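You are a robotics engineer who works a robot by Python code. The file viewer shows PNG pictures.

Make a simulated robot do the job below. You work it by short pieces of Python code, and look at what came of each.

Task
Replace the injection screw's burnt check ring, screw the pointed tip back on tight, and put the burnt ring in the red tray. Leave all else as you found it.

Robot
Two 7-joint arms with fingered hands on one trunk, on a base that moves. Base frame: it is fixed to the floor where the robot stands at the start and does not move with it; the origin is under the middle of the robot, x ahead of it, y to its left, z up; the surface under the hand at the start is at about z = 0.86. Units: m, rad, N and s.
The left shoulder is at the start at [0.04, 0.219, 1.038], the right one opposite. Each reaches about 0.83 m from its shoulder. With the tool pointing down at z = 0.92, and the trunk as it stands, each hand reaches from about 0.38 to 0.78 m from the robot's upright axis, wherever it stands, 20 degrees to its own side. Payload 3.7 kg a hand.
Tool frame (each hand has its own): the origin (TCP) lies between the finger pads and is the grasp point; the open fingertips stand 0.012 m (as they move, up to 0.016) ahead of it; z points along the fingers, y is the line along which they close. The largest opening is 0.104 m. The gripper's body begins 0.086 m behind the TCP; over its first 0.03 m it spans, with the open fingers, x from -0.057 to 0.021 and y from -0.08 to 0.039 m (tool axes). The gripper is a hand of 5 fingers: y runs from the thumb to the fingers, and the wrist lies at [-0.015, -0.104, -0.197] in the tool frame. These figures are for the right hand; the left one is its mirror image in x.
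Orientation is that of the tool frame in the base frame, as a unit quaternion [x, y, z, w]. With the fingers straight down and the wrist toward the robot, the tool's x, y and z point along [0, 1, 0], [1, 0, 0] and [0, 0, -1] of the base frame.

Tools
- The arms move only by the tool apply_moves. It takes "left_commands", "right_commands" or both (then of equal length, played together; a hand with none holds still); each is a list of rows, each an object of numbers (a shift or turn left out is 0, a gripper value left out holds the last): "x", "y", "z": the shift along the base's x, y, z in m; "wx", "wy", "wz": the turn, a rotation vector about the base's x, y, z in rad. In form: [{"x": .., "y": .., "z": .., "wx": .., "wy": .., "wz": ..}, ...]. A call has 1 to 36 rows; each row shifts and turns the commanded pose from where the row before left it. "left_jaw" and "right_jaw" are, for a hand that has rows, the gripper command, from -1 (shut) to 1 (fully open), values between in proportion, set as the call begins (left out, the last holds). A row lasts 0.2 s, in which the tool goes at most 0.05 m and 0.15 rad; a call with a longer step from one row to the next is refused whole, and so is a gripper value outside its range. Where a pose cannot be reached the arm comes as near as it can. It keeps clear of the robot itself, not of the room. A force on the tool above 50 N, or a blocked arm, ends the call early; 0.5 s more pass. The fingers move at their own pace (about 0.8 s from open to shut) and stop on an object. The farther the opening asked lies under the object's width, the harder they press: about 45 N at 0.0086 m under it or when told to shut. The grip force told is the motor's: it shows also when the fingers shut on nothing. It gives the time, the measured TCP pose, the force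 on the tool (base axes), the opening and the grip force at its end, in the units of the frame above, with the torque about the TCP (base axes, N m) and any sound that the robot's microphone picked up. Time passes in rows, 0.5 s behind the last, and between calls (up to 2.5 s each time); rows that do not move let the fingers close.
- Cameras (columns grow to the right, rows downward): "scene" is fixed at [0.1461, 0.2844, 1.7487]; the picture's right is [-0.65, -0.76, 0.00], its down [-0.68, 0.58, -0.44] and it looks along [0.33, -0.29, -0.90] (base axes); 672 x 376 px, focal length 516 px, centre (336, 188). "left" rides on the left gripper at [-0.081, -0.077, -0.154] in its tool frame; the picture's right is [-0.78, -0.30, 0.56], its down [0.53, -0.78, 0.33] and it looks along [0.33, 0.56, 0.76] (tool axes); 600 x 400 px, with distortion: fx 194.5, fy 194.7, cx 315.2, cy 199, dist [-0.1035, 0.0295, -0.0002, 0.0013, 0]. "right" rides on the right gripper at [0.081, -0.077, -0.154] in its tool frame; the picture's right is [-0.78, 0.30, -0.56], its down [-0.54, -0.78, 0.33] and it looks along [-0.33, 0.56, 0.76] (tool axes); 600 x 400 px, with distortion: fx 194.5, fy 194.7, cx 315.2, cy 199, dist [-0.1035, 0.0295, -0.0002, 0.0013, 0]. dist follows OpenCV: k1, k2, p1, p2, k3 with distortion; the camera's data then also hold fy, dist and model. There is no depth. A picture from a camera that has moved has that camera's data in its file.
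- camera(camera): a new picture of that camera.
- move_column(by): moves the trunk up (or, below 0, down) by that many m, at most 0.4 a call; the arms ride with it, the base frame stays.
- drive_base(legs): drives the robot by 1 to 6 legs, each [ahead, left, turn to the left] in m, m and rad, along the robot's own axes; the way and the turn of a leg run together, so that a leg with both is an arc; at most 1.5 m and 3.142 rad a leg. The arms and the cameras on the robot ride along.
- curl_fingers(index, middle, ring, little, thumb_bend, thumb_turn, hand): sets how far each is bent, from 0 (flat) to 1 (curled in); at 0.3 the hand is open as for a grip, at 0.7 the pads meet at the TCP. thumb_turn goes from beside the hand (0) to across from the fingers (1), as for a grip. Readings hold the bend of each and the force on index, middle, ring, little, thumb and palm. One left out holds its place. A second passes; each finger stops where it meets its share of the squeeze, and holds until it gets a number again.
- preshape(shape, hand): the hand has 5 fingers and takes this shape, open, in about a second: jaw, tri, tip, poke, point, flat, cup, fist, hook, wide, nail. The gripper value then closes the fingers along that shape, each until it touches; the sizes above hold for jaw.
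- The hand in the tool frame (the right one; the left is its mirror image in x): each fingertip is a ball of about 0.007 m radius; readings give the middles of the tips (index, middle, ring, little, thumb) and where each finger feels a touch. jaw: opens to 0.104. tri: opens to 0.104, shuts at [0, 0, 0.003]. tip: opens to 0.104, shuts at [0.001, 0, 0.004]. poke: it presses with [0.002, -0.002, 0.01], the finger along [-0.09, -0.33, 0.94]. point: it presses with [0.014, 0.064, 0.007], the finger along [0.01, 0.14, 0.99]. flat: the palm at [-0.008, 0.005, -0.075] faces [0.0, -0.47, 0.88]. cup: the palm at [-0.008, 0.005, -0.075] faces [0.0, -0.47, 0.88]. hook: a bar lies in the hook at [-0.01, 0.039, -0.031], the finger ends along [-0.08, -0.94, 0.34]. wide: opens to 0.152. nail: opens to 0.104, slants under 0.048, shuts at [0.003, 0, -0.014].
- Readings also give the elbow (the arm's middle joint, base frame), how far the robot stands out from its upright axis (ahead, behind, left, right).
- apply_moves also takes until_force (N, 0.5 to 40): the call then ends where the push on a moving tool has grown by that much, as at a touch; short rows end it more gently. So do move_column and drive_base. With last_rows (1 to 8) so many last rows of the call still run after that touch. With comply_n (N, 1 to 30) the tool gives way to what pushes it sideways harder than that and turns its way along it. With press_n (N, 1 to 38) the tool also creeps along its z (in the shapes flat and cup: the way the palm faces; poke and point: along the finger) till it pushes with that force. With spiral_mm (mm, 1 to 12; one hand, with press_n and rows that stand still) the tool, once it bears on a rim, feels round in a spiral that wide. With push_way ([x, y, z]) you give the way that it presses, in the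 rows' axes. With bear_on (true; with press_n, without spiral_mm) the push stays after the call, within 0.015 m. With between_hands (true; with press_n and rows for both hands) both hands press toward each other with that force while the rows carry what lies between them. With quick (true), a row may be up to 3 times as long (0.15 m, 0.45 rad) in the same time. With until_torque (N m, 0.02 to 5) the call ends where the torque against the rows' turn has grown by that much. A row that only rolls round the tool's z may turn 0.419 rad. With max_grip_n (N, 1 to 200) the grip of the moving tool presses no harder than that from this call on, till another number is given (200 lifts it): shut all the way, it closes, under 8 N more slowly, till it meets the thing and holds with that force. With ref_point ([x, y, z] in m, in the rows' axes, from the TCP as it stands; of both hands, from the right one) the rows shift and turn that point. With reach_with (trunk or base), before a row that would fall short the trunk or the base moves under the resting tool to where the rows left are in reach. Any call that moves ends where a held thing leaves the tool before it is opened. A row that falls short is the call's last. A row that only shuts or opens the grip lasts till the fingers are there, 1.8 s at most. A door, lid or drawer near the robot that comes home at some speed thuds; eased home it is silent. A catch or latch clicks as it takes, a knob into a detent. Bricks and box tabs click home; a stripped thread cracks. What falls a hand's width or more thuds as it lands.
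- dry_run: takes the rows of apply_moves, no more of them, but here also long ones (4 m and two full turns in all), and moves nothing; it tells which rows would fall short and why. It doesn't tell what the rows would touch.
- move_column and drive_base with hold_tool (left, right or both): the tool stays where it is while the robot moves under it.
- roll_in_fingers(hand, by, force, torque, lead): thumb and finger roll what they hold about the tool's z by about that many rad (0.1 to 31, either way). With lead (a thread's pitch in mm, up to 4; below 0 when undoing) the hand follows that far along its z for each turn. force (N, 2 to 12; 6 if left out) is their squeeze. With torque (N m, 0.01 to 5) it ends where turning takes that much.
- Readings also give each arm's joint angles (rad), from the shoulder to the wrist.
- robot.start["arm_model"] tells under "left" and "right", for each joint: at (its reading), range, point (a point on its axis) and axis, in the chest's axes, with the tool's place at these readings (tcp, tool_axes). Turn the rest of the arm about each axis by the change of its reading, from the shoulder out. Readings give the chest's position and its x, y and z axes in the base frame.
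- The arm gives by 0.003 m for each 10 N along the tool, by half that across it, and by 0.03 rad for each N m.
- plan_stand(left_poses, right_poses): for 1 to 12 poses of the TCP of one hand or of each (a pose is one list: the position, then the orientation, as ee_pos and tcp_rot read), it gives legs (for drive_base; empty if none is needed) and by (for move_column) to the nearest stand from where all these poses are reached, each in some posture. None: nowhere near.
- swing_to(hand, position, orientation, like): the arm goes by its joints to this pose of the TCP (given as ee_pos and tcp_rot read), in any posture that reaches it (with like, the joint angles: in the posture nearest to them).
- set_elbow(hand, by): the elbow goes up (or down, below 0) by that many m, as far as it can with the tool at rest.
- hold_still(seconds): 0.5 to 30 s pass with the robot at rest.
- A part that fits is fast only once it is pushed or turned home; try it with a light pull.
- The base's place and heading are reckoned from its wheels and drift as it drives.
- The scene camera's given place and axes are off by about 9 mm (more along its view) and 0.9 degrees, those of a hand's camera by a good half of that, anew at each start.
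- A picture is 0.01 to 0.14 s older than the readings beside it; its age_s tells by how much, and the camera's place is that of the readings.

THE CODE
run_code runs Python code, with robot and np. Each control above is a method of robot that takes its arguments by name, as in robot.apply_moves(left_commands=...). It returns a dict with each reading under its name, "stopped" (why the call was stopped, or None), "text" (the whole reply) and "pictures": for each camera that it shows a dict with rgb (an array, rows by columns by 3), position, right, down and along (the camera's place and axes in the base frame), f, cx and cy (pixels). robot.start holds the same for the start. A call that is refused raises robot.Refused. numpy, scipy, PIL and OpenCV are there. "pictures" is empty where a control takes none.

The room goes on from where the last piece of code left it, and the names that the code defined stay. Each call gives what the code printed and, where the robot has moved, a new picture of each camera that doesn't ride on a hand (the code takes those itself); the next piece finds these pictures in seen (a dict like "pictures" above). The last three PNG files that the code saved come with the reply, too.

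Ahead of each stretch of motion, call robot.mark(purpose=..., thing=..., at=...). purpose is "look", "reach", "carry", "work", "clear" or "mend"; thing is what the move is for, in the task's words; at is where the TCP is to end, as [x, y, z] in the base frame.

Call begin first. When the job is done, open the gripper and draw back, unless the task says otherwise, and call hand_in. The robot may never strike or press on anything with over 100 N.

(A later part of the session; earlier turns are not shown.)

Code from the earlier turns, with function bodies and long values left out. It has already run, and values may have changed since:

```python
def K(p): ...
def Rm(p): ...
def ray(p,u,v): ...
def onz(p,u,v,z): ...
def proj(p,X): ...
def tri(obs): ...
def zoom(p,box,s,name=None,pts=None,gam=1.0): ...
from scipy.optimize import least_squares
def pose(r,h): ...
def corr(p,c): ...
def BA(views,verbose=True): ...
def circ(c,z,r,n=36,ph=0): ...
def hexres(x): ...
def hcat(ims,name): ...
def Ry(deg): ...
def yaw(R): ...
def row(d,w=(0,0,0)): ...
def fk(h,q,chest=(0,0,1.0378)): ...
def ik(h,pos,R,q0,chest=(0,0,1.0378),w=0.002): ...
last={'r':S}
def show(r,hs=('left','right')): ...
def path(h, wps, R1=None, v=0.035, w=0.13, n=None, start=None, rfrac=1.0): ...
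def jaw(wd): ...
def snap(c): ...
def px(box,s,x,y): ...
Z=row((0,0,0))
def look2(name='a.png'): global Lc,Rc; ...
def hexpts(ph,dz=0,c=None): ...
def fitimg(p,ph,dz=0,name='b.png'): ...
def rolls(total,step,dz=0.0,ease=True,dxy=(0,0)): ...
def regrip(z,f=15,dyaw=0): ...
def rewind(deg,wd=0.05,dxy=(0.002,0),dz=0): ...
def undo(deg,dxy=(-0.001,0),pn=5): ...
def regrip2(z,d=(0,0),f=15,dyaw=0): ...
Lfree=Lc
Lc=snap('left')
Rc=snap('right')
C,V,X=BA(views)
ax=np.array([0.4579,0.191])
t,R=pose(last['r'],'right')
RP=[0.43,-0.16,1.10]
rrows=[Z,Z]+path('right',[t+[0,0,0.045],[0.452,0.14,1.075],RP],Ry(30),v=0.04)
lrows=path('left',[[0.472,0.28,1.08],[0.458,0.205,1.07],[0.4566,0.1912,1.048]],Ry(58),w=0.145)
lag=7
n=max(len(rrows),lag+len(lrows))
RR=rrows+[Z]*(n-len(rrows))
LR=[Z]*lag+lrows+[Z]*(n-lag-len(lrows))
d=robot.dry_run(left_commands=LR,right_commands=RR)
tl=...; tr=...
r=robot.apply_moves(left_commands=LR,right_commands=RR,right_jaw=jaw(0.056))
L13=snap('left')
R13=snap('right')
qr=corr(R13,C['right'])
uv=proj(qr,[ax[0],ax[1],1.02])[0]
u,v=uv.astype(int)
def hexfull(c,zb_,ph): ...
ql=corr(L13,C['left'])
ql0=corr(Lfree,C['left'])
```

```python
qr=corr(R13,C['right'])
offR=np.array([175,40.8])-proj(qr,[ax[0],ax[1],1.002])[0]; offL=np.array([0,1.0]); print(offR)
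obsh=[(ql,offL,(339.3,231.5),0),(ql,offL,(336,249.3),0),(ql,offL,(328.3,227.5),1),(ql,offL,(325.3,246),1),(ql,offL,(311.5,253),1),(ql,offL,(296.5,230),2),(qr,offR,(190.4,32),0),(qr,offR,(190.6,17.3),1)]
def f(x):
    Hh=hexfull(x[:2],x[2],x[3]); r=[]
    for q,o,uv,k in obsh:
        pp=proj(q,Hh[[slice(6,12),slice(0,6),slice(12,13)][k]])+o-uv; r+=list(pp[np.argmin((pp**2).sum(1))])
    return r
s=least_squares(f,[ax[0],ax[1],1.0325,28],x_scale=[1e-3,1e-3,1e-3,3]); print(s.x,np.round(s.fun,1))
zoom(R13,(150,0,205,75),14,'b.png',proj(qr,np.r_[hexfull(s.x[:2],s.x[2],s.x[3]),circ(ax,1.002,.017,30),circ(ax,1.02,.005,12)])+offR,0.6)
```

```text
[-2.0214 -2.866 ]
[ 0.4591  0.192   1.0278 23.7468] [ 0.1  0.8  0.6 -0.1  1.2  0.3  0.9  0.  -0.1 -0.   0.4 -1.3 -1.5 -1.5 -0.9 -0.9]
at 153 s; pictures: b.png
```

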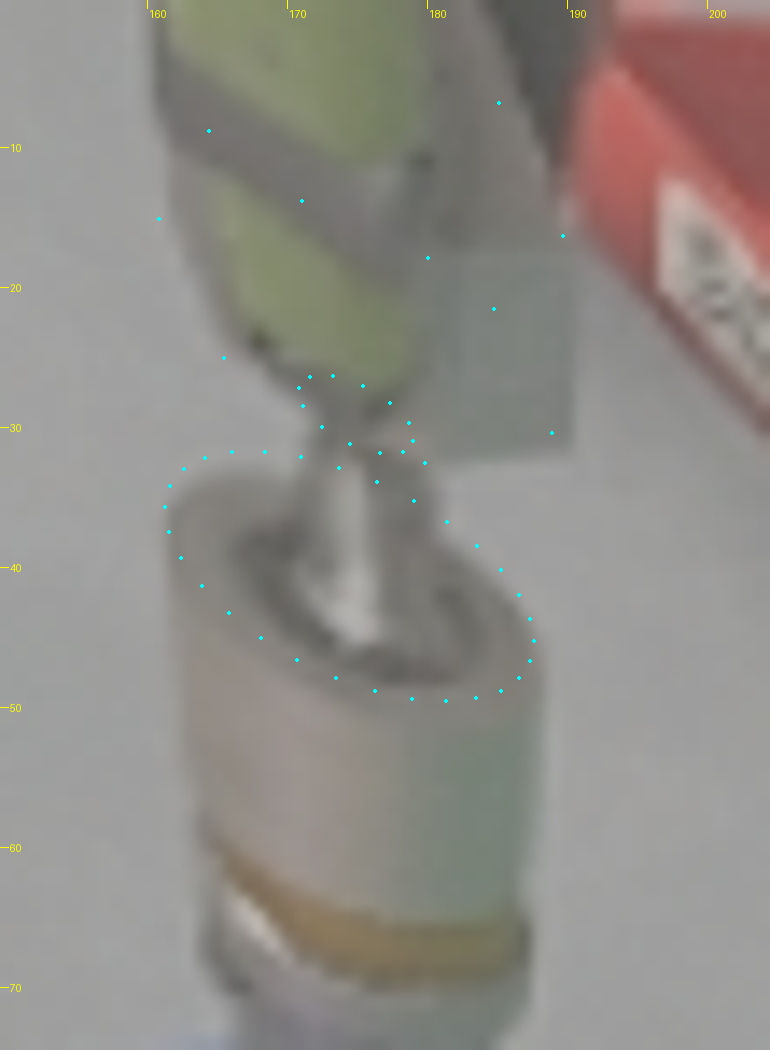

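```python
robot.mark(purpose='carry',thing='pointed tip',at=[0.4555,0.191,1.032])
rows=[row((-0.0012,0,-0.003))]+[row((0,0,-0.003))]*6
r=robot.apply_moves(left_commands=rows,until_force=3); show(r,['left']); print(r['left_fingertips'],r.get('left_touch'))
def look3(name='a.png'):
    global Lc,Rc
    Lc=snap('left'); Rc=snap('right')
    hcat([zoom(Lc,(285,200,370,280),9,None,None,0.6),zoom(Rc,(145,0,210,80),9,None,None,0.6)],name)
look3()
```

```text
t 155.6 stopped: stopped in row 7 (left hand): the force on the tool changed by as much as was asked; the commanded pose now lies on the row's line, as far along as the tool got
left [0.4562, 0.1906, 1.0295] yaw 58.0 zaxis [-0.001  0.004 -1.   ] F [1.0, 1.1, 0.5] T [0.03, -0.05, 0.02] w 0.0242 g 14.5 ff [9.8, 6.5, 0.0, 0.1, 12.6, 0.0] q [2.403, 0.524, -2.012, 1.82, 1.698, -1.789, 2.075]
  | left joints allow a turn about the tool's z of: [3.84, -1.396]
  | stopped in row 7 (left hand): the force on the tool changed by as much as was asked; the commanded pose now lies on the row's line, as far along as the tool got
[[-0.009, 0.0186, 0.0035], [0.009, 0.0186, 0.0033], [0.0249, -0.0047, -0.0658], [0.0369, -0.005, -0.0705], [-0.0007, -0.0201, 0.0026]] [[-0.0077, 0.0144, 0.0039], [0.0051, 0.0161, 0.0042], None, None, [-0.002, -0.0153, 0.0036]]
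at 156 s; pictures: scene, a.png
```

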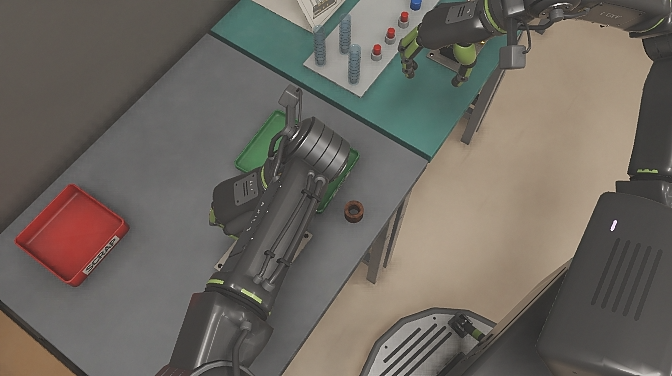

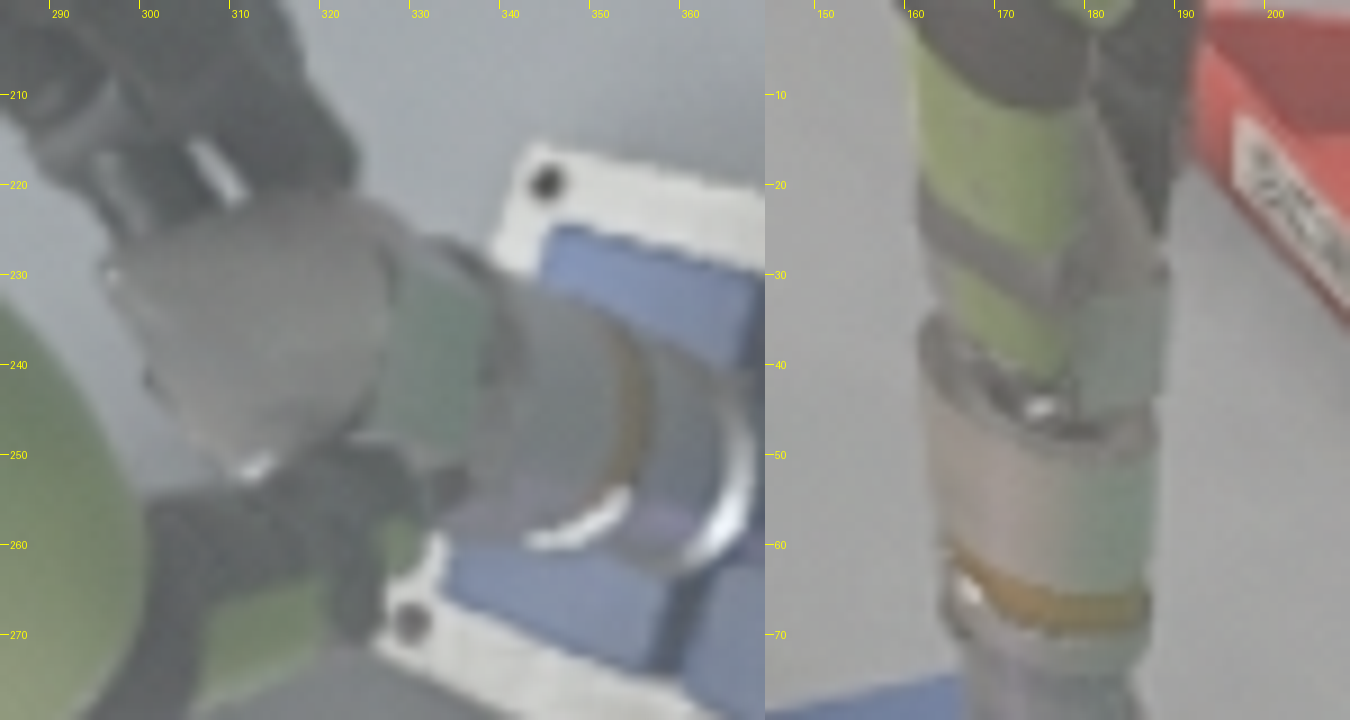

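```python
robot.mark(purpose='work',thing='pointed tip (screw on)',at=[ax[0],ax[1],1.018])
def screw(deg,dxy=(0.001,0),pn=4,tq=0.25,step=0.148):
    r=robot.apply_moves(left_commands=rolls(np.radians(-deg),step,dxy=dxy),press_n=pn,until_torque=tq); show(r,['left']); print(r['left_fingertips'],r.get('left_touch')); return r
r=screw(178,dxy=(0.002,-0.0003))
look3()
```

```text
t 161.0 stopped: None
left [0.4583, 0.1898, 1.0281] yaw -120.0 zaxis [-0.    -0.008 -1.   ] F [4.3, -0.7, 2.0] T [0.03, -0.05, 0.02] w 0.0235 g 14.9 ff [9.4, 6.3, 0.1, 0.0, 14.3, 0.0] q [1.838, 0.702, -1.401, 1.253, 2.346, -1.833, -1.285]
  | left joints allow a turn about the tool's z of: [0.698, -4.538]
[[-0.0078, 0.0183, 0.0045], [0.009, 0.0186, 0.0033], [0.0249, -0.0047, -0.0658], [0.0369, -0.005, -0.0705], [-0.0005, -0.0205, 0.0029]] [[-0.0087, 0.0137, 0.0043], [0.0049, 0.0164, 0.0037], None, None, [-0.0012, -0.0151, 0.003]]
at 161 s; pictures: scene, a.png
```

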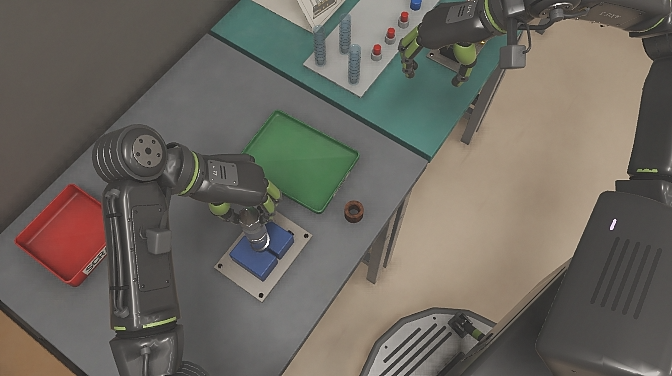

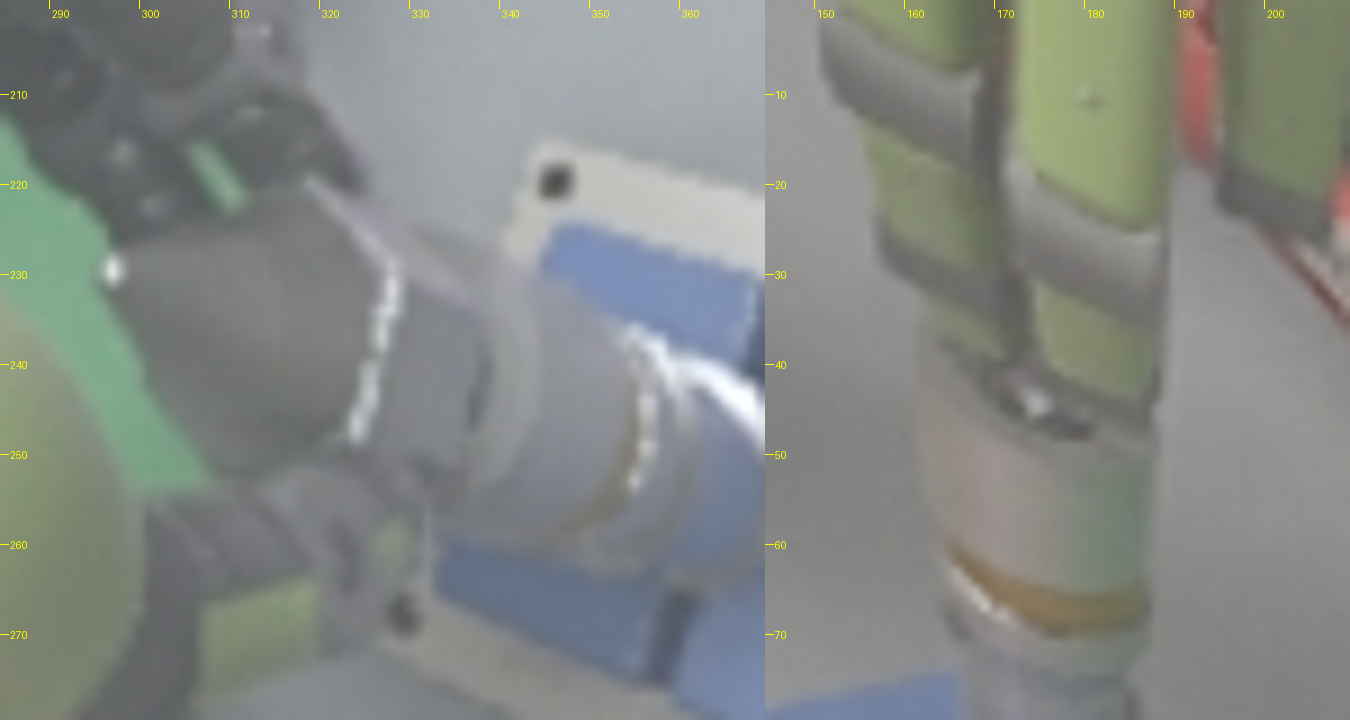

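```python
r=robot.apply_moves(left_commands=[row((0,0,0.0015))]*3+[Z,Z],until_force=6); show(r,['left']); print(r.get('left_mean force'))
```

```text
t 162.2 stopped: None
left [0.4595, 0.1899, 1.0295] yaw -120.3 zaxis [-0.003 -0.01  -1.   ] F [1.6, -2.3, -4.3] T [0.0, -0.01, 0.01] w 0.0234 g 14.7 ff [9.1, 5.8, 0.0, 0.1, 12.4, 0.0] q [1.838, 0.698, -1.4, 1.251, 2.344, -1.836, -1.285]
  | left joints allow a turn about the tool's z of: [0.524, -4.538]
[2.18, -2.33, -4.55]
at 162 s; pictures: scene
```

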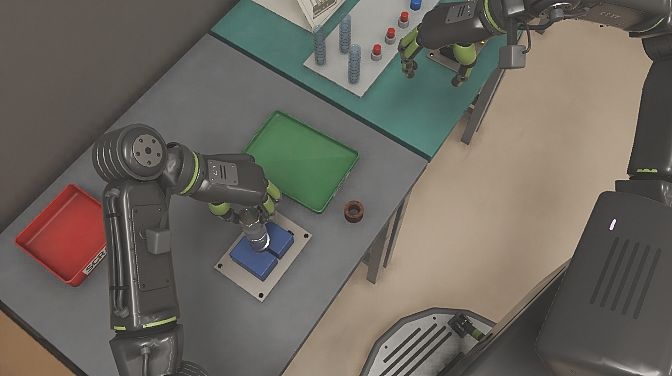

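```python
zc=1.0258
r=rewind(175,dxy=(0,0))
r=regrip2(zc,(-0.001,-0.0003))
r=screw(180,dxy=(0.001,0),pn=3,tq=0.13)
look3()
```

```text
t 167.3 stopped: None
left [0.4582, 0.1918, 1.0318] yaw 55.1 zaxis [-0.002  0.001 -1.   ] F [-0.4, -0.7, -0.2] T [-0.01, 0.01, -0.01] w 0.0503 g 0.1 ff [0.0, 0.0, 0.0, 0.0, 0.0, 0.0] q [2.372, 0.552, -1.965, 1.827, 1.658, -1.799, 2.028]
  | left joints allow a turn about the tool's z of: [3.84, -1.396]
t 168.6 stopped: None
left [0.4569, 0.1896, 1.0243] yaw 54.8 zaxis [-0.003 -0.001 -1.   ] F [0.7, 0.4, -0.3] T [0.01, -0.03, 0.0] w 0.0245 g 13.1 ff [1.2, 1.0, 0.0, 0.0, 1.1, 0.0] q [2.386, 0.548, -1.977, 1.829, 1.669, -1.787, 2.023]
  | left joints allow a turn about the tool's z of: [3.84, -1.396]
[[-0.0087, 0.0198, 0.0053], [0.0088, 0.0214, 0.0059], [0.0243, -0.0067, -0.0557], [0.0367, -0.008, -0.0614], [0.0005, -0.0217, 0.0023]] [[-0.0084, 0.0136, 0.0053], [0.0075, 0.0146, 0.005], None, None, [-0.0007, -0.0146, 0.0027]]
t 173.9 stopped: None
left [0.4568, 0.1892, 1.0222] yaw -124.6 zaxis [-0.002 -0.006 -1.   ] F [0.9, -1.7, 3.0] T [0.01, 0.02, 0.01] w 0.0249 g 15.2 ff [8.6, 7.7, 0.0, 0.0, 15.1, 0.1] q [1.822, 0.672, -1.374, 1.223, 2.337, -1.892, -1.34]
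  | left joints allow a turn about the tool's z of: [0.698, -4.538]
[[-0.0077, 0.0181, 0.0037], [0.0089, 0.0185, 0.0041], [0.0248, -0.005, -0.0663], [0.0368, -0.0061, -0.07], [0.0003, -0.0211, 0.0034]] [[-0.0081, 0.0146, 0.0039], [0.008, 0.0149, 0.0038], None, None, [-0.0001, -0.0161, 0.0034]]
at 174 s; pictures: scene, a.png
```

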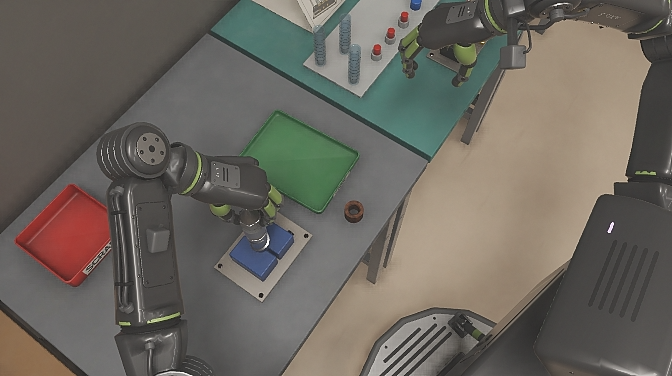

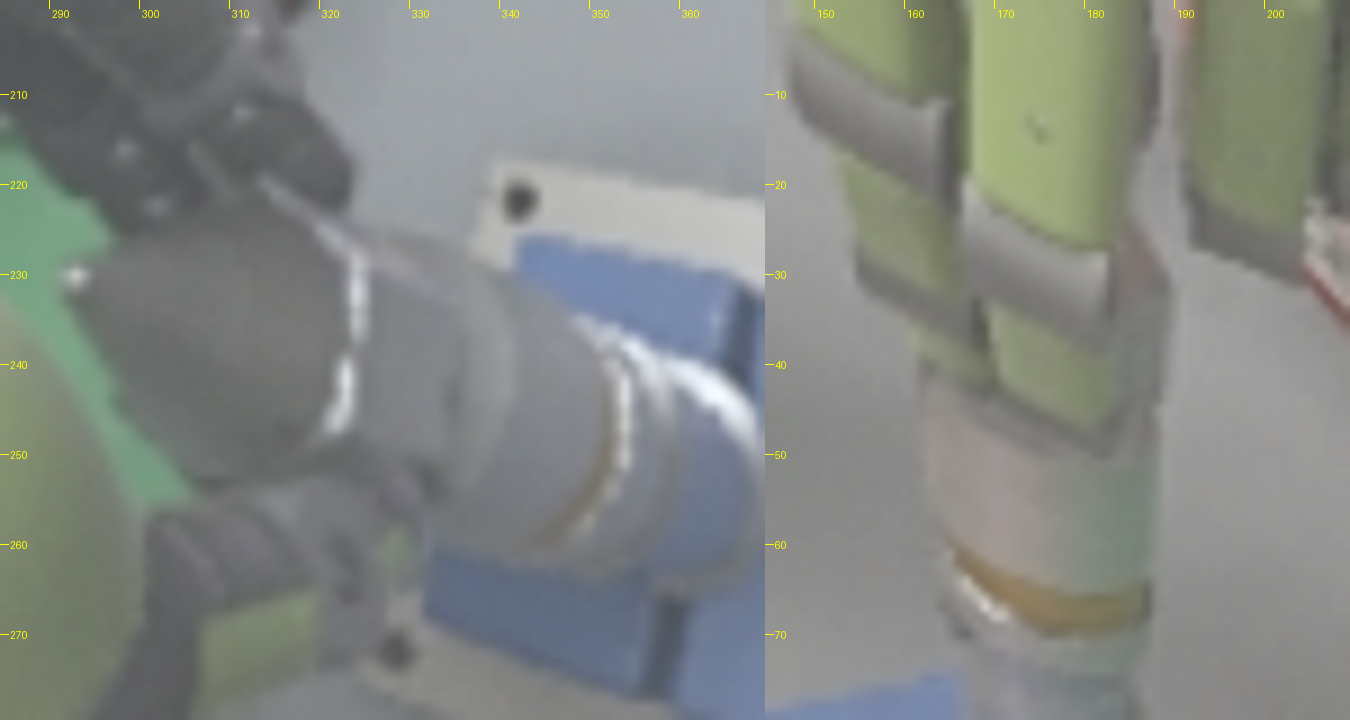

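```python
def regrip3(d,f=15,dyaw=0):
    r=robot.apply_moves(left_commands=[row(d,(0,0,np.radians(dyaw))),Z,Z,Z],left_jaw=-1,max_grip_n=f); show(r,['left']); print(r['left_fingertips'],r.get('left_touch')); return r
nst=2; ims=[]
for i in range(3):
    r=rewind(181,dxy=(0,0))
    r=regrip3((-0.001,0,0.0013))
    r=screw(181,dxy=(0.001,0),pn=3,tq=0.13); nst+=1
    ims.append(zoom(snap('left'),(285,205,365,275),6,None,None,0.6))
    if r['stopped'] or abs(r['left_torque'][2])>0.1 or np.linalg.norm(r['left_wrist_force'][:2])>9: break
hcat(ims,'a.png'); print(nst)
```

```text
t 178.6 stopped: None
left [0.4567, 0.1917, 1.0217] yaw 56.3 zaxis [ 0.001  0.002 -1.   ] F [1.0, 0.7, -0.8] T [0.01, -0.03, 0.03] w 0.0497 g 0.1 ff [0.1, 0.0, 0.0, 0.0, 0.0, 0.1] q [2.367, 0.548, -1.963, 1.829, 1.662, -1.81, 2.053]
  | left joints allow a turn about the tool's z of: [3.84, -1.396]
t 179.9 stopped: None
left [0.4554, 0.1915, 1.0238] yaw 56.2 zaxis [ 0.001  0.002 -1.   ] F [0.0, 1.7, -0.2] T [0.0, -0.03, 0.04] w 0.0249 g 10.9 ff [1.4, 1.0, 0.1, 0.1, 1.0, 0.0] q [2.388, 0.543, -1.986, 1.831, 1.676, -1.792, 2.047]
  | left joints allow a turn about the tool's z of: [3.84, -1.396]
[[-0.0092, 0.0205, 0.005], [0.0089, 0.0206, 0.0053], [0.0255, -0.0081, -0.0549], [0.0367, -0.0087, -0.0615], [0.0002, -0.0223, 0.0023]] [[-0.0093, 0.0158, 0.0043], [0.0059, 0.0161, 0.0045], None, None, [-0.0015, -0.0147, 0.0033]]
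t 185.3 stopped: None
left [0.4582, 0.1886, 1.0202] yaw -124.9 zaxis [ 0.001 -0.004 -1.   ] F [7.5, -3.8, 3.0] T [-0.04, -0.03, 0.01] w 0.022 g 15.0 ff [8.6, 8.0, 0.0, 0.1, 15.8, 0.0] q [1.826, 0.672, -1.379, 1.227, 2.337, -1.887, -1.344]
  | left joints allow a turn about the tool's z of: [0.698, -4.712]
[[-0.0089, 0.0169, 0.0037], [0.0081, 0.016, 0.0032], [0.025, -0.004, -0.0652], [0.0375, -0.0054, -0.0705], [0.0001, -0.0209, 0.0035]] [[-0.0087, 0.0123, 0.0042], [0.0056, 0.0145, 0.0056], None, None, [-0.0014, -0.0158, 0.0034]]
t 190.8 stopped: None
left [0.4566, 0.19, 1.0199] yaw 56.2 zaxis [ 0.003  0.003 -1.   ] F [1.0, 0.5, 0.7] T [-0.02, 0.05, 0.0] w 0.0508 g 0.1 ff [0.0, 0.1, 0.0, 0.0, 0.1, 0.0] q [2.367, 0.55, -1.969, 1.838, 1.66, -1.803, 2.059]
  | left joints allow a turn about the tool's z of: [3.84, -1.396]
t 192.1 stopped: None
left [0.4552, 0.1911, 1.0207] yaw 56.0 zaxis [-0.001  0.002 -1.   ] F [0.3, 0.9, 0.1] T [-0.01, 0.0, 0.0] w 0.0301 g 1.5 ff [0.1, 0.9, 0.1, 0.1, 0.1, 0.0] q [2.368, 0.552, -1.965, 1.84, 1.662, -1.806, 2.054]
  | left joints allow a turn about the tool's z of: [3.84, -1.396]
[[-0.0088, 0.0226, 0.0026], [0.009, 0.0199, 0.0047], [0.0254, -0.0072, -0.056], [0.0357, -0.0091, -0.0622], [0.0005, -0.0211, 0.0029]] [None, [0.004, 0.0162, 0.0045], None, None, None]
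t 197.6 stopped: None
left [0.4588, 0.1896, 1.0191] yaw -124.6 zaxis [ 0.01  -0.007 -1.   ] F [9.7, -2.3, 2.7] T [0.04, -0.03, 0.03] w 0.0266 g 14.8 ff [5.2, 8.3, 0.0, 0.1, 13.9, 0.0] q [1.813, 0.682, -1.367, 1.243, 2.327, -1.878, -1.339]
  | left joints allow a turn about the tool's z of: [0.698, -4.712]
[[-0.0073, 0.0191, 0.0026], [0.0091, 0.0172, 0.0031], [0.0263, -0.0045, -0.0648], [0.0373, -0.0051, -0.0708], [0.0014, -0.0203, 0.0023]] [[-0.008, 0.0144, 0.0031], [0.0057, 0.0144, 0.0029], None, None, [0.0002, -0.0155, 0.0019]]
4
at 198 s; pictures: scene, a.png
```

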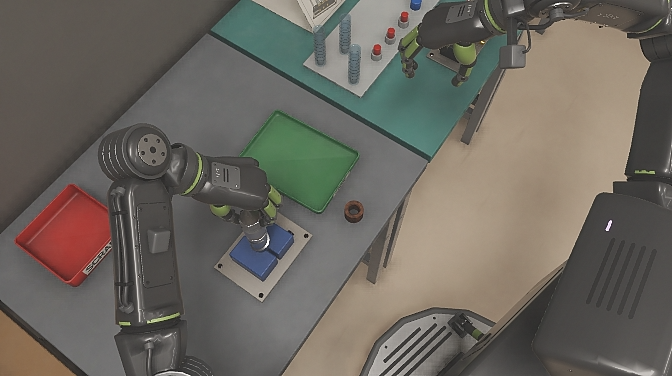

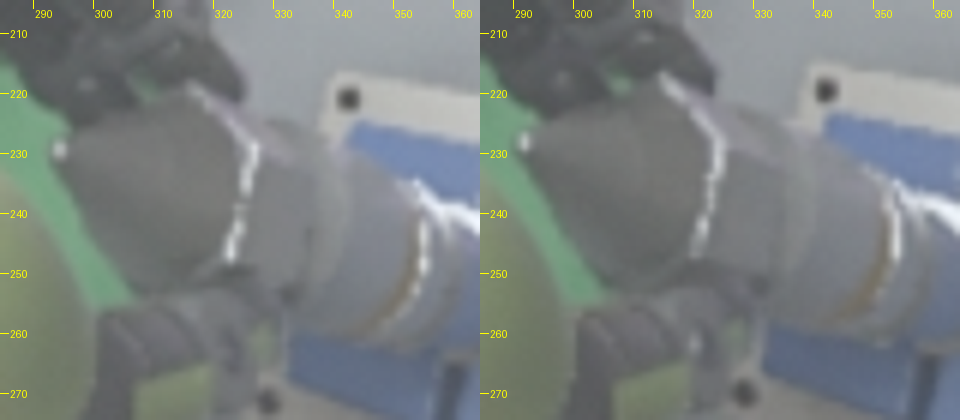

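```python
ims=[]
for d in [(0.0003,-0.0004,0.003),(-0.002,0,0.0015)]:
    r=rewind(179,dxy=(0,0))
    r=regrip3(d)
    r=screw(179,dxy=(0.002,0),pn=3,tq=0.13); nst+=1
    ims.append(zoom(snap('left'),(285,205,365,275),7,None,None,0.6))
    if r['stopped'] or abs(r['left_torque'][2])>0.1 or np.linalg.norm(r['left_wrist_force'][:2])>9: break
hcat(ims,'a.png'); print(nst)
```

```text
t 203.2 stopped: None
left [0.4546, 0.1881, 1.0175] yaw 54.0 zaxis [ 0.004  0.001 -1.   ] F [0.3, 0.2, -0.8] T [0.0, 0.03, 0.01] w 0.0505 g 0.0 ff [0.0, 0.1, 0.1, 0.1, 0.0, 0.0] q [2.342, 0.571, -1.934, 1.862, 1.632, -1.808, 2.04]
  | left joints allow a turn about the tool's z of: [3.84, -1.571]
t 204.4 stopped: None
left [0.455, 0.1911, 1.0202] yaw 54.0 zaxis [ 0.003  0.001 -1.   ] F [0.1, 1.3, -0.1] T [-0.01, 0.0, 0.01] w 0.0304 g 0.7 ff [1.0, 0.9, 0.0, 0.0, 0.1, 0.0] q [2.367, 0.564, -1.96, 1.854, 1.646, -1.792, 2.03]
  | left joints allow a turn about the tool's z of: [3.84, -1.571]
[[-0.0084, 0.021, 0.0046], [0.0081, 0.0215, 0.0043], [0.0251, -0.0064, -0.0543], [0.0358, -0.0081, -0.0615], [0.0005, -0.0222, 0.0027]] [[-0.0081, 0.0155, 0.0044], [0.0052, 0.0161, 0.0042], None, None, None]
t 210.1 stopped: None
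left [0.4599, 0.1894, 1.019] yaw -125.2 zaxis [ 0.005 -0.006 -1.   ] F [4.1, -0.6, 2.6] T [0.03, 0.0, 0.05] w 0.0262 g 15.0 ff [6.5, 5.7, 0.0, 0.1, 13.7, 0.0] q [1.81, 0.67, -1.368, 1.223, 2.325, -1.89, -1.351]
  | left joints allow a turn about the tool's z of: [0.698, -4.712]
[[-0.0087, 0.0187, 0.0045], [0.0085, 0.0189, 0.0031], [0.0247, -0.0046, -0.0654], [0.0371, -0.006, -0.0702], [0.0003, -0.0181, 0.0022]] [[-0.009, 0.0147, 0.0039], [0.0042, 0.0164, 0.0021], None, None, [-0.0008, -0.0141, 0.001]]
t 215.2 stopped: None
left [0.4583, 0.1895, 1.0161] yaw 54.3 zaxis [ 0.001  0.004 -1.   ] F [-0.7, -0.6, -0.1] T [-0.01, -0.01, 0.02] w 0.0509 g 0.1 ff [0.1, 0.0, 0.0, 0.0, 0.1, 0.0] q [2.347, 0.559, -1.95, 1.845, 1.637, -1.801, 2.037]
  | left joints allow a turn about the tool's z of: [3.84, -1.571]
t 216.5 stopped: None
left [0.4564, 0.1899, 1.0192] yaw 54.1 zaxis [ 0.001  0.004 -1.   ] F [1.4, 0.8, 0.2] T [-0.03, -0.03, -0.03] w 0.0309 g 13.7 ff [0.9, 0.7, 0.0, 0.0, 0.1, 0.1] q [2.375, 0.553, -1.976, 1.848, 1.655, -1.782, 2.032]
  | left joints allow a turn about the tool's z of: [3.84, -1.571]
[[-0.0098, 0.0208, 0.0037], [0.0092, 0.0219, 0.0041], [0.0243, -0.0065, -0.0554], [0.0358, -0.0076, -0.0623], [0.0004, -0.0234, 0.0038]] [[-0.0075, 0.0154, 0.0044], [0.0065, 0.0158, 0.0041], None, None, None]
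t 222.0 stopped: None
left [0.4588, 0.1897, 1.0183] yaw -124.9 zaxis [-0.004 -0.005 -1.   ] F [0.7, 0.5, 3.4] T [0.01, 0.06, 0.03] w 0.0265 g 15.0 ff [6.9, 5.9, 0.0, 0.1, 13.6, 0.0] q [1.815, 0.668, -1.381, 1.22, 2.332, -1.888, -1.351]
  | left joints allow a turn about the tool's z of: [0.698, -4.712]
[[-0.0088, 0.0188, 0.0039], [0.0096, 0.0193, 0.0028], [0.0257, -0.0039, -0.0647], [0.0371, -0.006, -0.071], [-0.0009, -0.0205, 0.0026]] [[-0.0081, 0.0142, 0.0039], [0.0057, 0.0153, 0.0026], None, None, [-0.0011, -0.0149, 0.0018]]
6
at 222 s; pictures: scene, a.png
```

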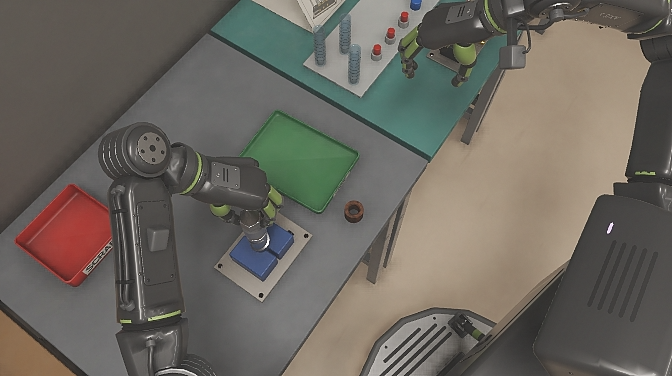

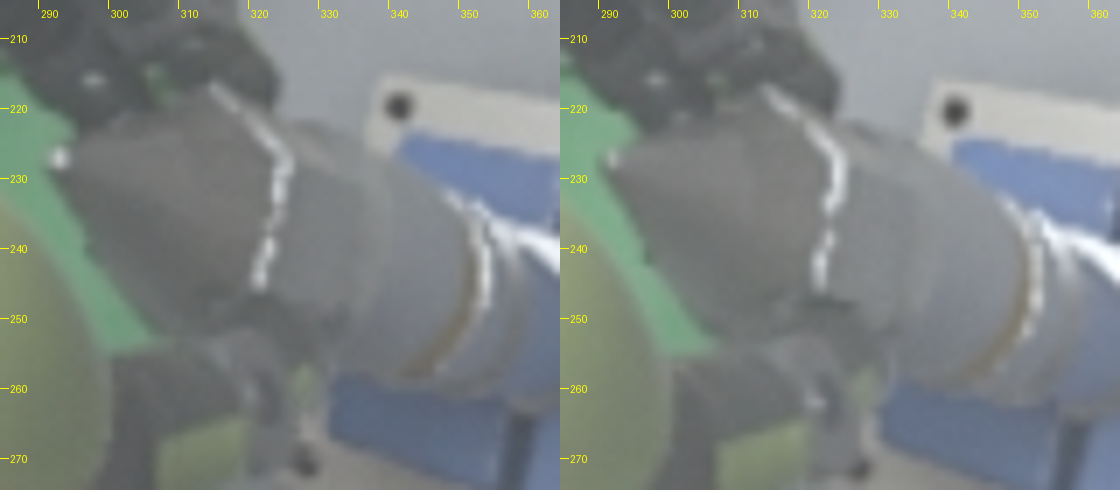

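```python
r=rewind(180,dxy=(0,0))
look3('b.png')
r=regrip3((-0.002,0,0.002))
r=screw(180,dxy=(0.002,0),pn=3,tq=0.13); nst+=1
look3()
```

```text
t 226.3 stopped: None
left [0.4583, 0.1909, 1.016] yaw 55.0 zaxis [ 0.001  0.004 -1.   ] F [-0.3, -0.8, -0.6] T [-0.03, 0.04, -0.01] w 0.0505 g 0.1 ff [0.1, 0.0, 0.0, 0.0, 0.0, 0.0] q [2.353, 0.552, -1.965, 1.843, 1.642, -1.792, 2.049]
  | left joints allow a turn about the tool's z of: [3.84, -1.571]
t 227.5 stopped: None
left [0.4564, 0.1908, 1.0183] yaw 55.1 zaxis [-0.     0.006 -1.   ] F [-0.4, -0.2, 0.3] T [0.02, 0.01, 0.0] w 0.0303 g 0.1 ff [0.1, 0.1, 0.1, 0.0, 0.1, 0.0] q [2.356, 0.553, -1.96, 1.845, 1.649, -1.801, 2.047]
  | left joints allow a turn about the tool's z of: [3.84, -1.571]
[[-0.0077, 0.0215, 0.0044], [0.009, 0.023, 0.0037], [0.0244, -0.0071, -0.0565], [0.0376, -0.0086, -0.062], [-0.0013, -0.0232, 0.003]] None
t 232.9 stopped: None
left [0.458, 0.1896, 1.0157] yaw -124.8 zaxis [-0.002 -0.008 -1.   ] F [0.6, 0.1, 3.4] T [0.01, 0.0, 0.03] w 0.0252 g 14.9 ff [7.6, 7.2, 0.1, 0.0, 14.7, 0.1] q [1.806, 0.672, -1.37, 1.225, 2.325, -1.887, -1.347]
  | left joints allow a turn about the tool's z of: [0.698, -4.712]
[[-0.0082, 0.0201, 0.0031], [0.0082, 0.0197, 0.0042], [0.0255, -0.0041, -0.0672], [0.0371, -0.0062, -0.0704], [-0.0019, -0.02, 0.0022]] [[-0.0091, 0.0152, 0.0033], [0.0059, 0.016, 0.004], None, None, [-0.001, -0.0153, 0.0029]]
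at 233 s; pictures: scene, b.png, a.png
```

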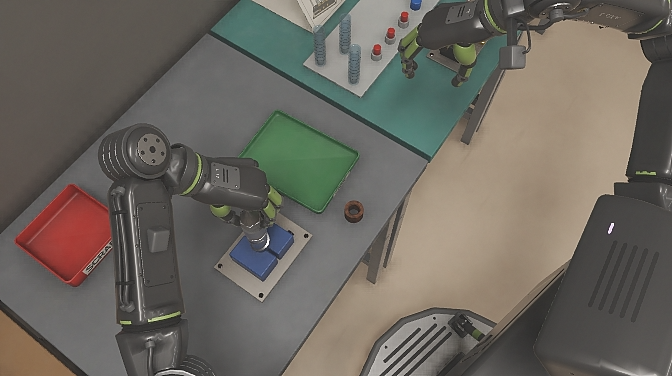

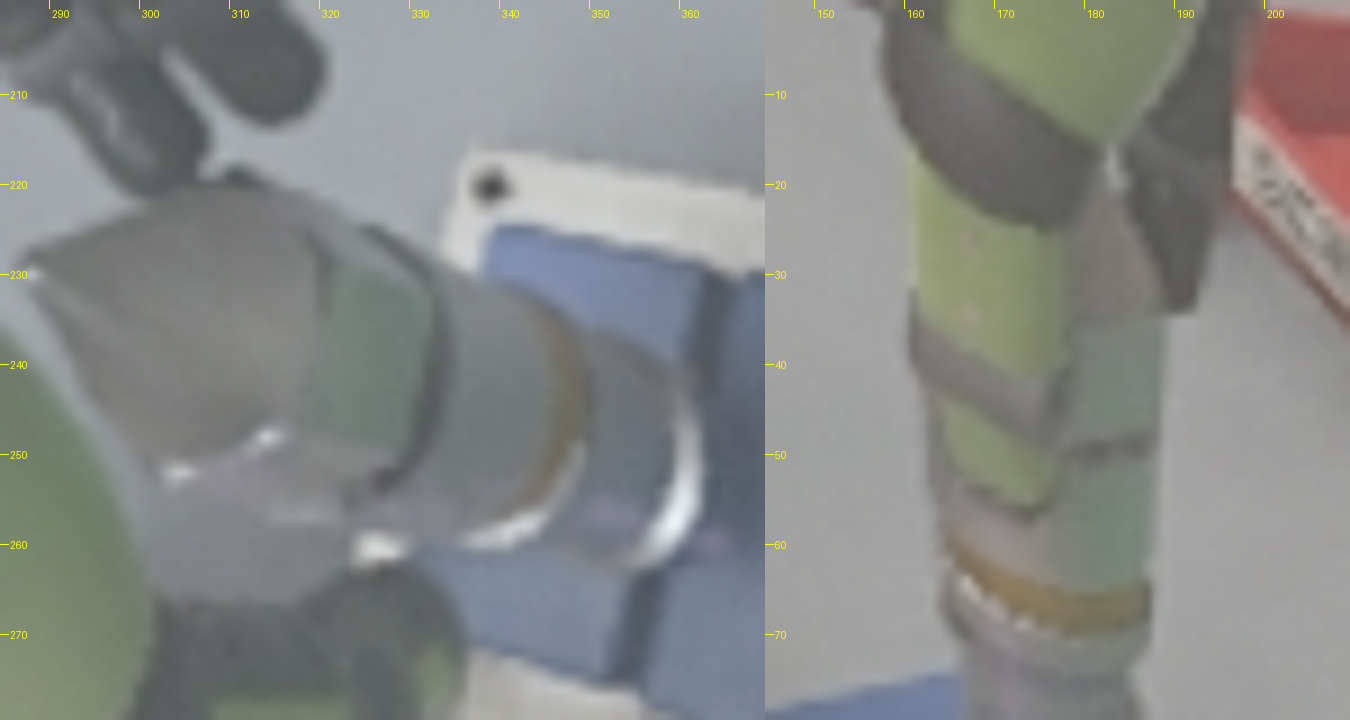

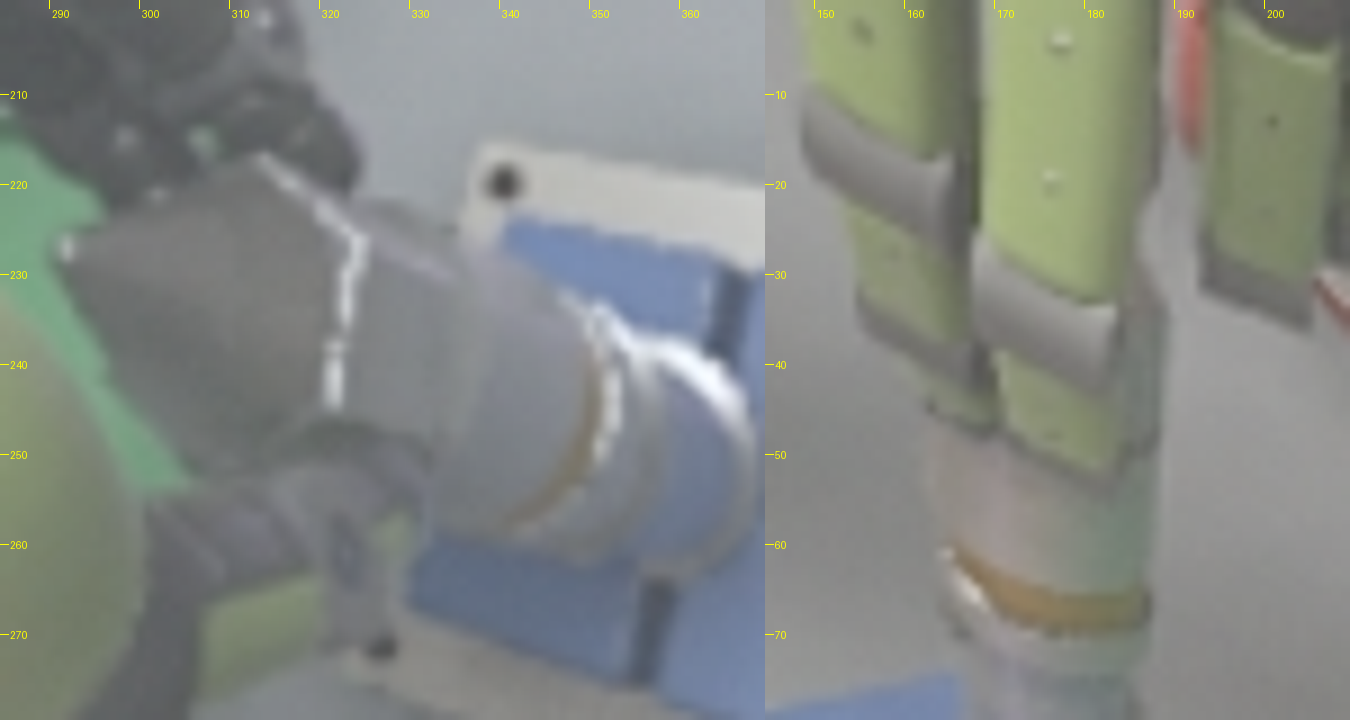

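```python
r=rewind(180,dxy=(0,0))
r=regrip3((-0.002,0,0.0035))
r=screw(180,dxy=(0.002,0),pn=3,tq=0.12); nst+=1
look3()
```

```text
t 237.2 stopped: None
left [0.4587, 0.1892, 1.0141] yaw 55.2 zaxis [-0.001 -0.002 -1.   ] F [0.3, -0.1, -1.1] T [-0.01, 0.0, 0.03] w 0.0496 g 0.1 ff [0.0, 0.0, 0.0, 0.0, 0.1, 0.1] q [2.337, 0.559, -1.948, 1.843, 1.634, -1.803, 2.049]
  | left joints allow a turn about the tool's z of: [3.84, -1.571]
t 238.5 stopped: None
left [0.4568, 0.1886, 1.0192] yaw 55.0 zaxis [ 0.001  0.002 -1.   ] F [1.2, 1.8, 0.9] T [0.0, 0.01, 0.0] w 0.0255 g 15.0 ff [2.5, 1.9, 0.0, 0.0, 1.6, 0.0] q [2.342, 0.559, -1.943, 1.843, 1.639, -1.812, 2.047]
  | left joints allow a turn about the tool's z of: [3.84, -1.571]
[[-0.0089, 0.0202, 0.0048], [0.0091, 0.0215, 0.004], [0.025, -0.0066, -0.0562], [0.0374, -0.0077, -0.0614], [0.0002, -0.021, 0.0027]] [[-0.0092, 0.0146, 0.0052], [0.0085, 0.0155, 0.003], None, None, [-0.0017, -0.0152, 0.0026]]
t 243.8 stopped: stopped in row 24 (left hand): the torque grew by the amount asked; the commanded pose is now the measured one
left [0.458, 0.1887, 1.0171] yaw -113.1 zaxis [ 0.002 -0.011 -1.   ] F [-2.1, 0.2, 0.5] T [-0.05, 0.05, 0.13] w 0.0249 g 15.5 ff [8.7, 6.6, 0.0, 0.0, 14.2, 0.0] q [1.81, 0.745, -1.372, 1.318, 2.311, -1.754, -1.175]
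  | left joints allow a turn about the tool's z of: [1.047, -4.363]
  | stopped in row 24 (left hand): the torque grew by the amount asked; the commanded pose is now the measured one
[[-0.0087, 0.0187, 0.004], [0.0091, 0.0196, 0.004], [0.0243, -0.0035, -0.0654], [0.0373, -0.0051, -0.0711], [-0.0025, -0.0201, 0.002]] [[-0.0091, 0.0149, 0.0042], [0.0077, 0.0142, 0.004], None, None, [-0.0024, -0.0148, 0.0026]]
at 244 s; pictures: scene, a.png
```

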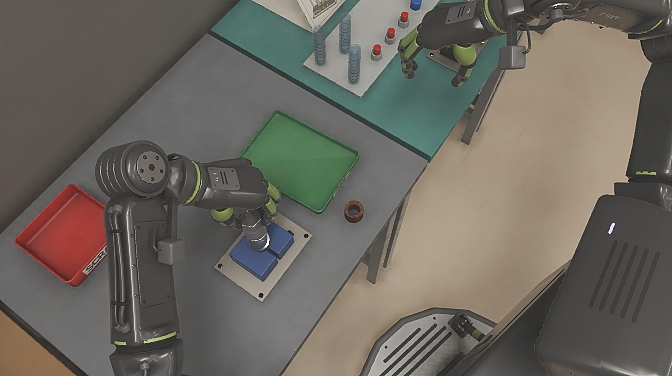

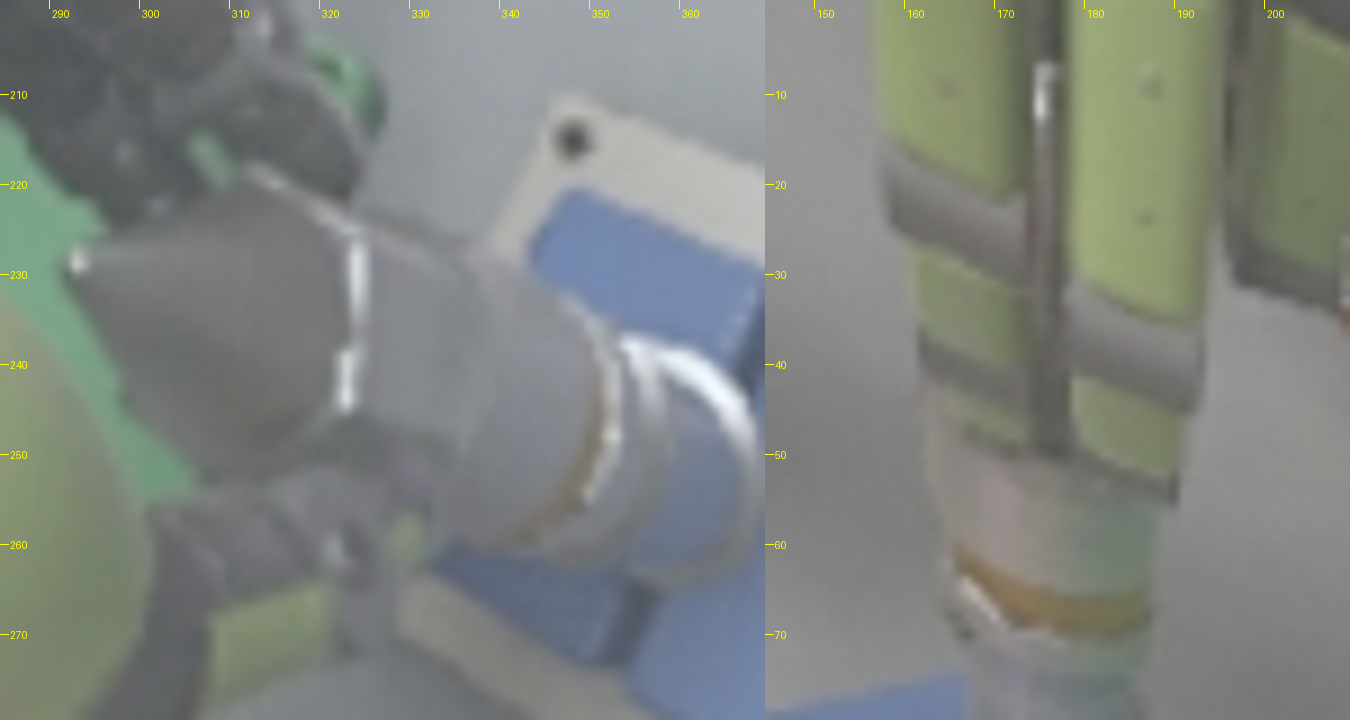

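```python
r=rewind(66,dxy=(0,0))
Lc=snap('left'); Lseat=Lc
fitimg(Lc,43,0.0)
look3()
```

```text
t 246.5 stopped: None
left [0.4585, 0.1897, 1.0175] yaw -46.9 zaxis [ 0.005 -0.002 -1.   ] F [0.1, -0.5, 0.0] T [0.02, 0.03, 0.0] w 0.0504 g 0.1 ff [0.0, 0.0, 0.0, 0.0, 0.1, 0.0] q [1.979, 1.016, -1.511, 1.848, 1.852, -1.246, 0.072]
  | left joints allow a turn about the tool's z of: [2.094, -3.316]
at 247 s; pictures: scene, b.png, a.png
```

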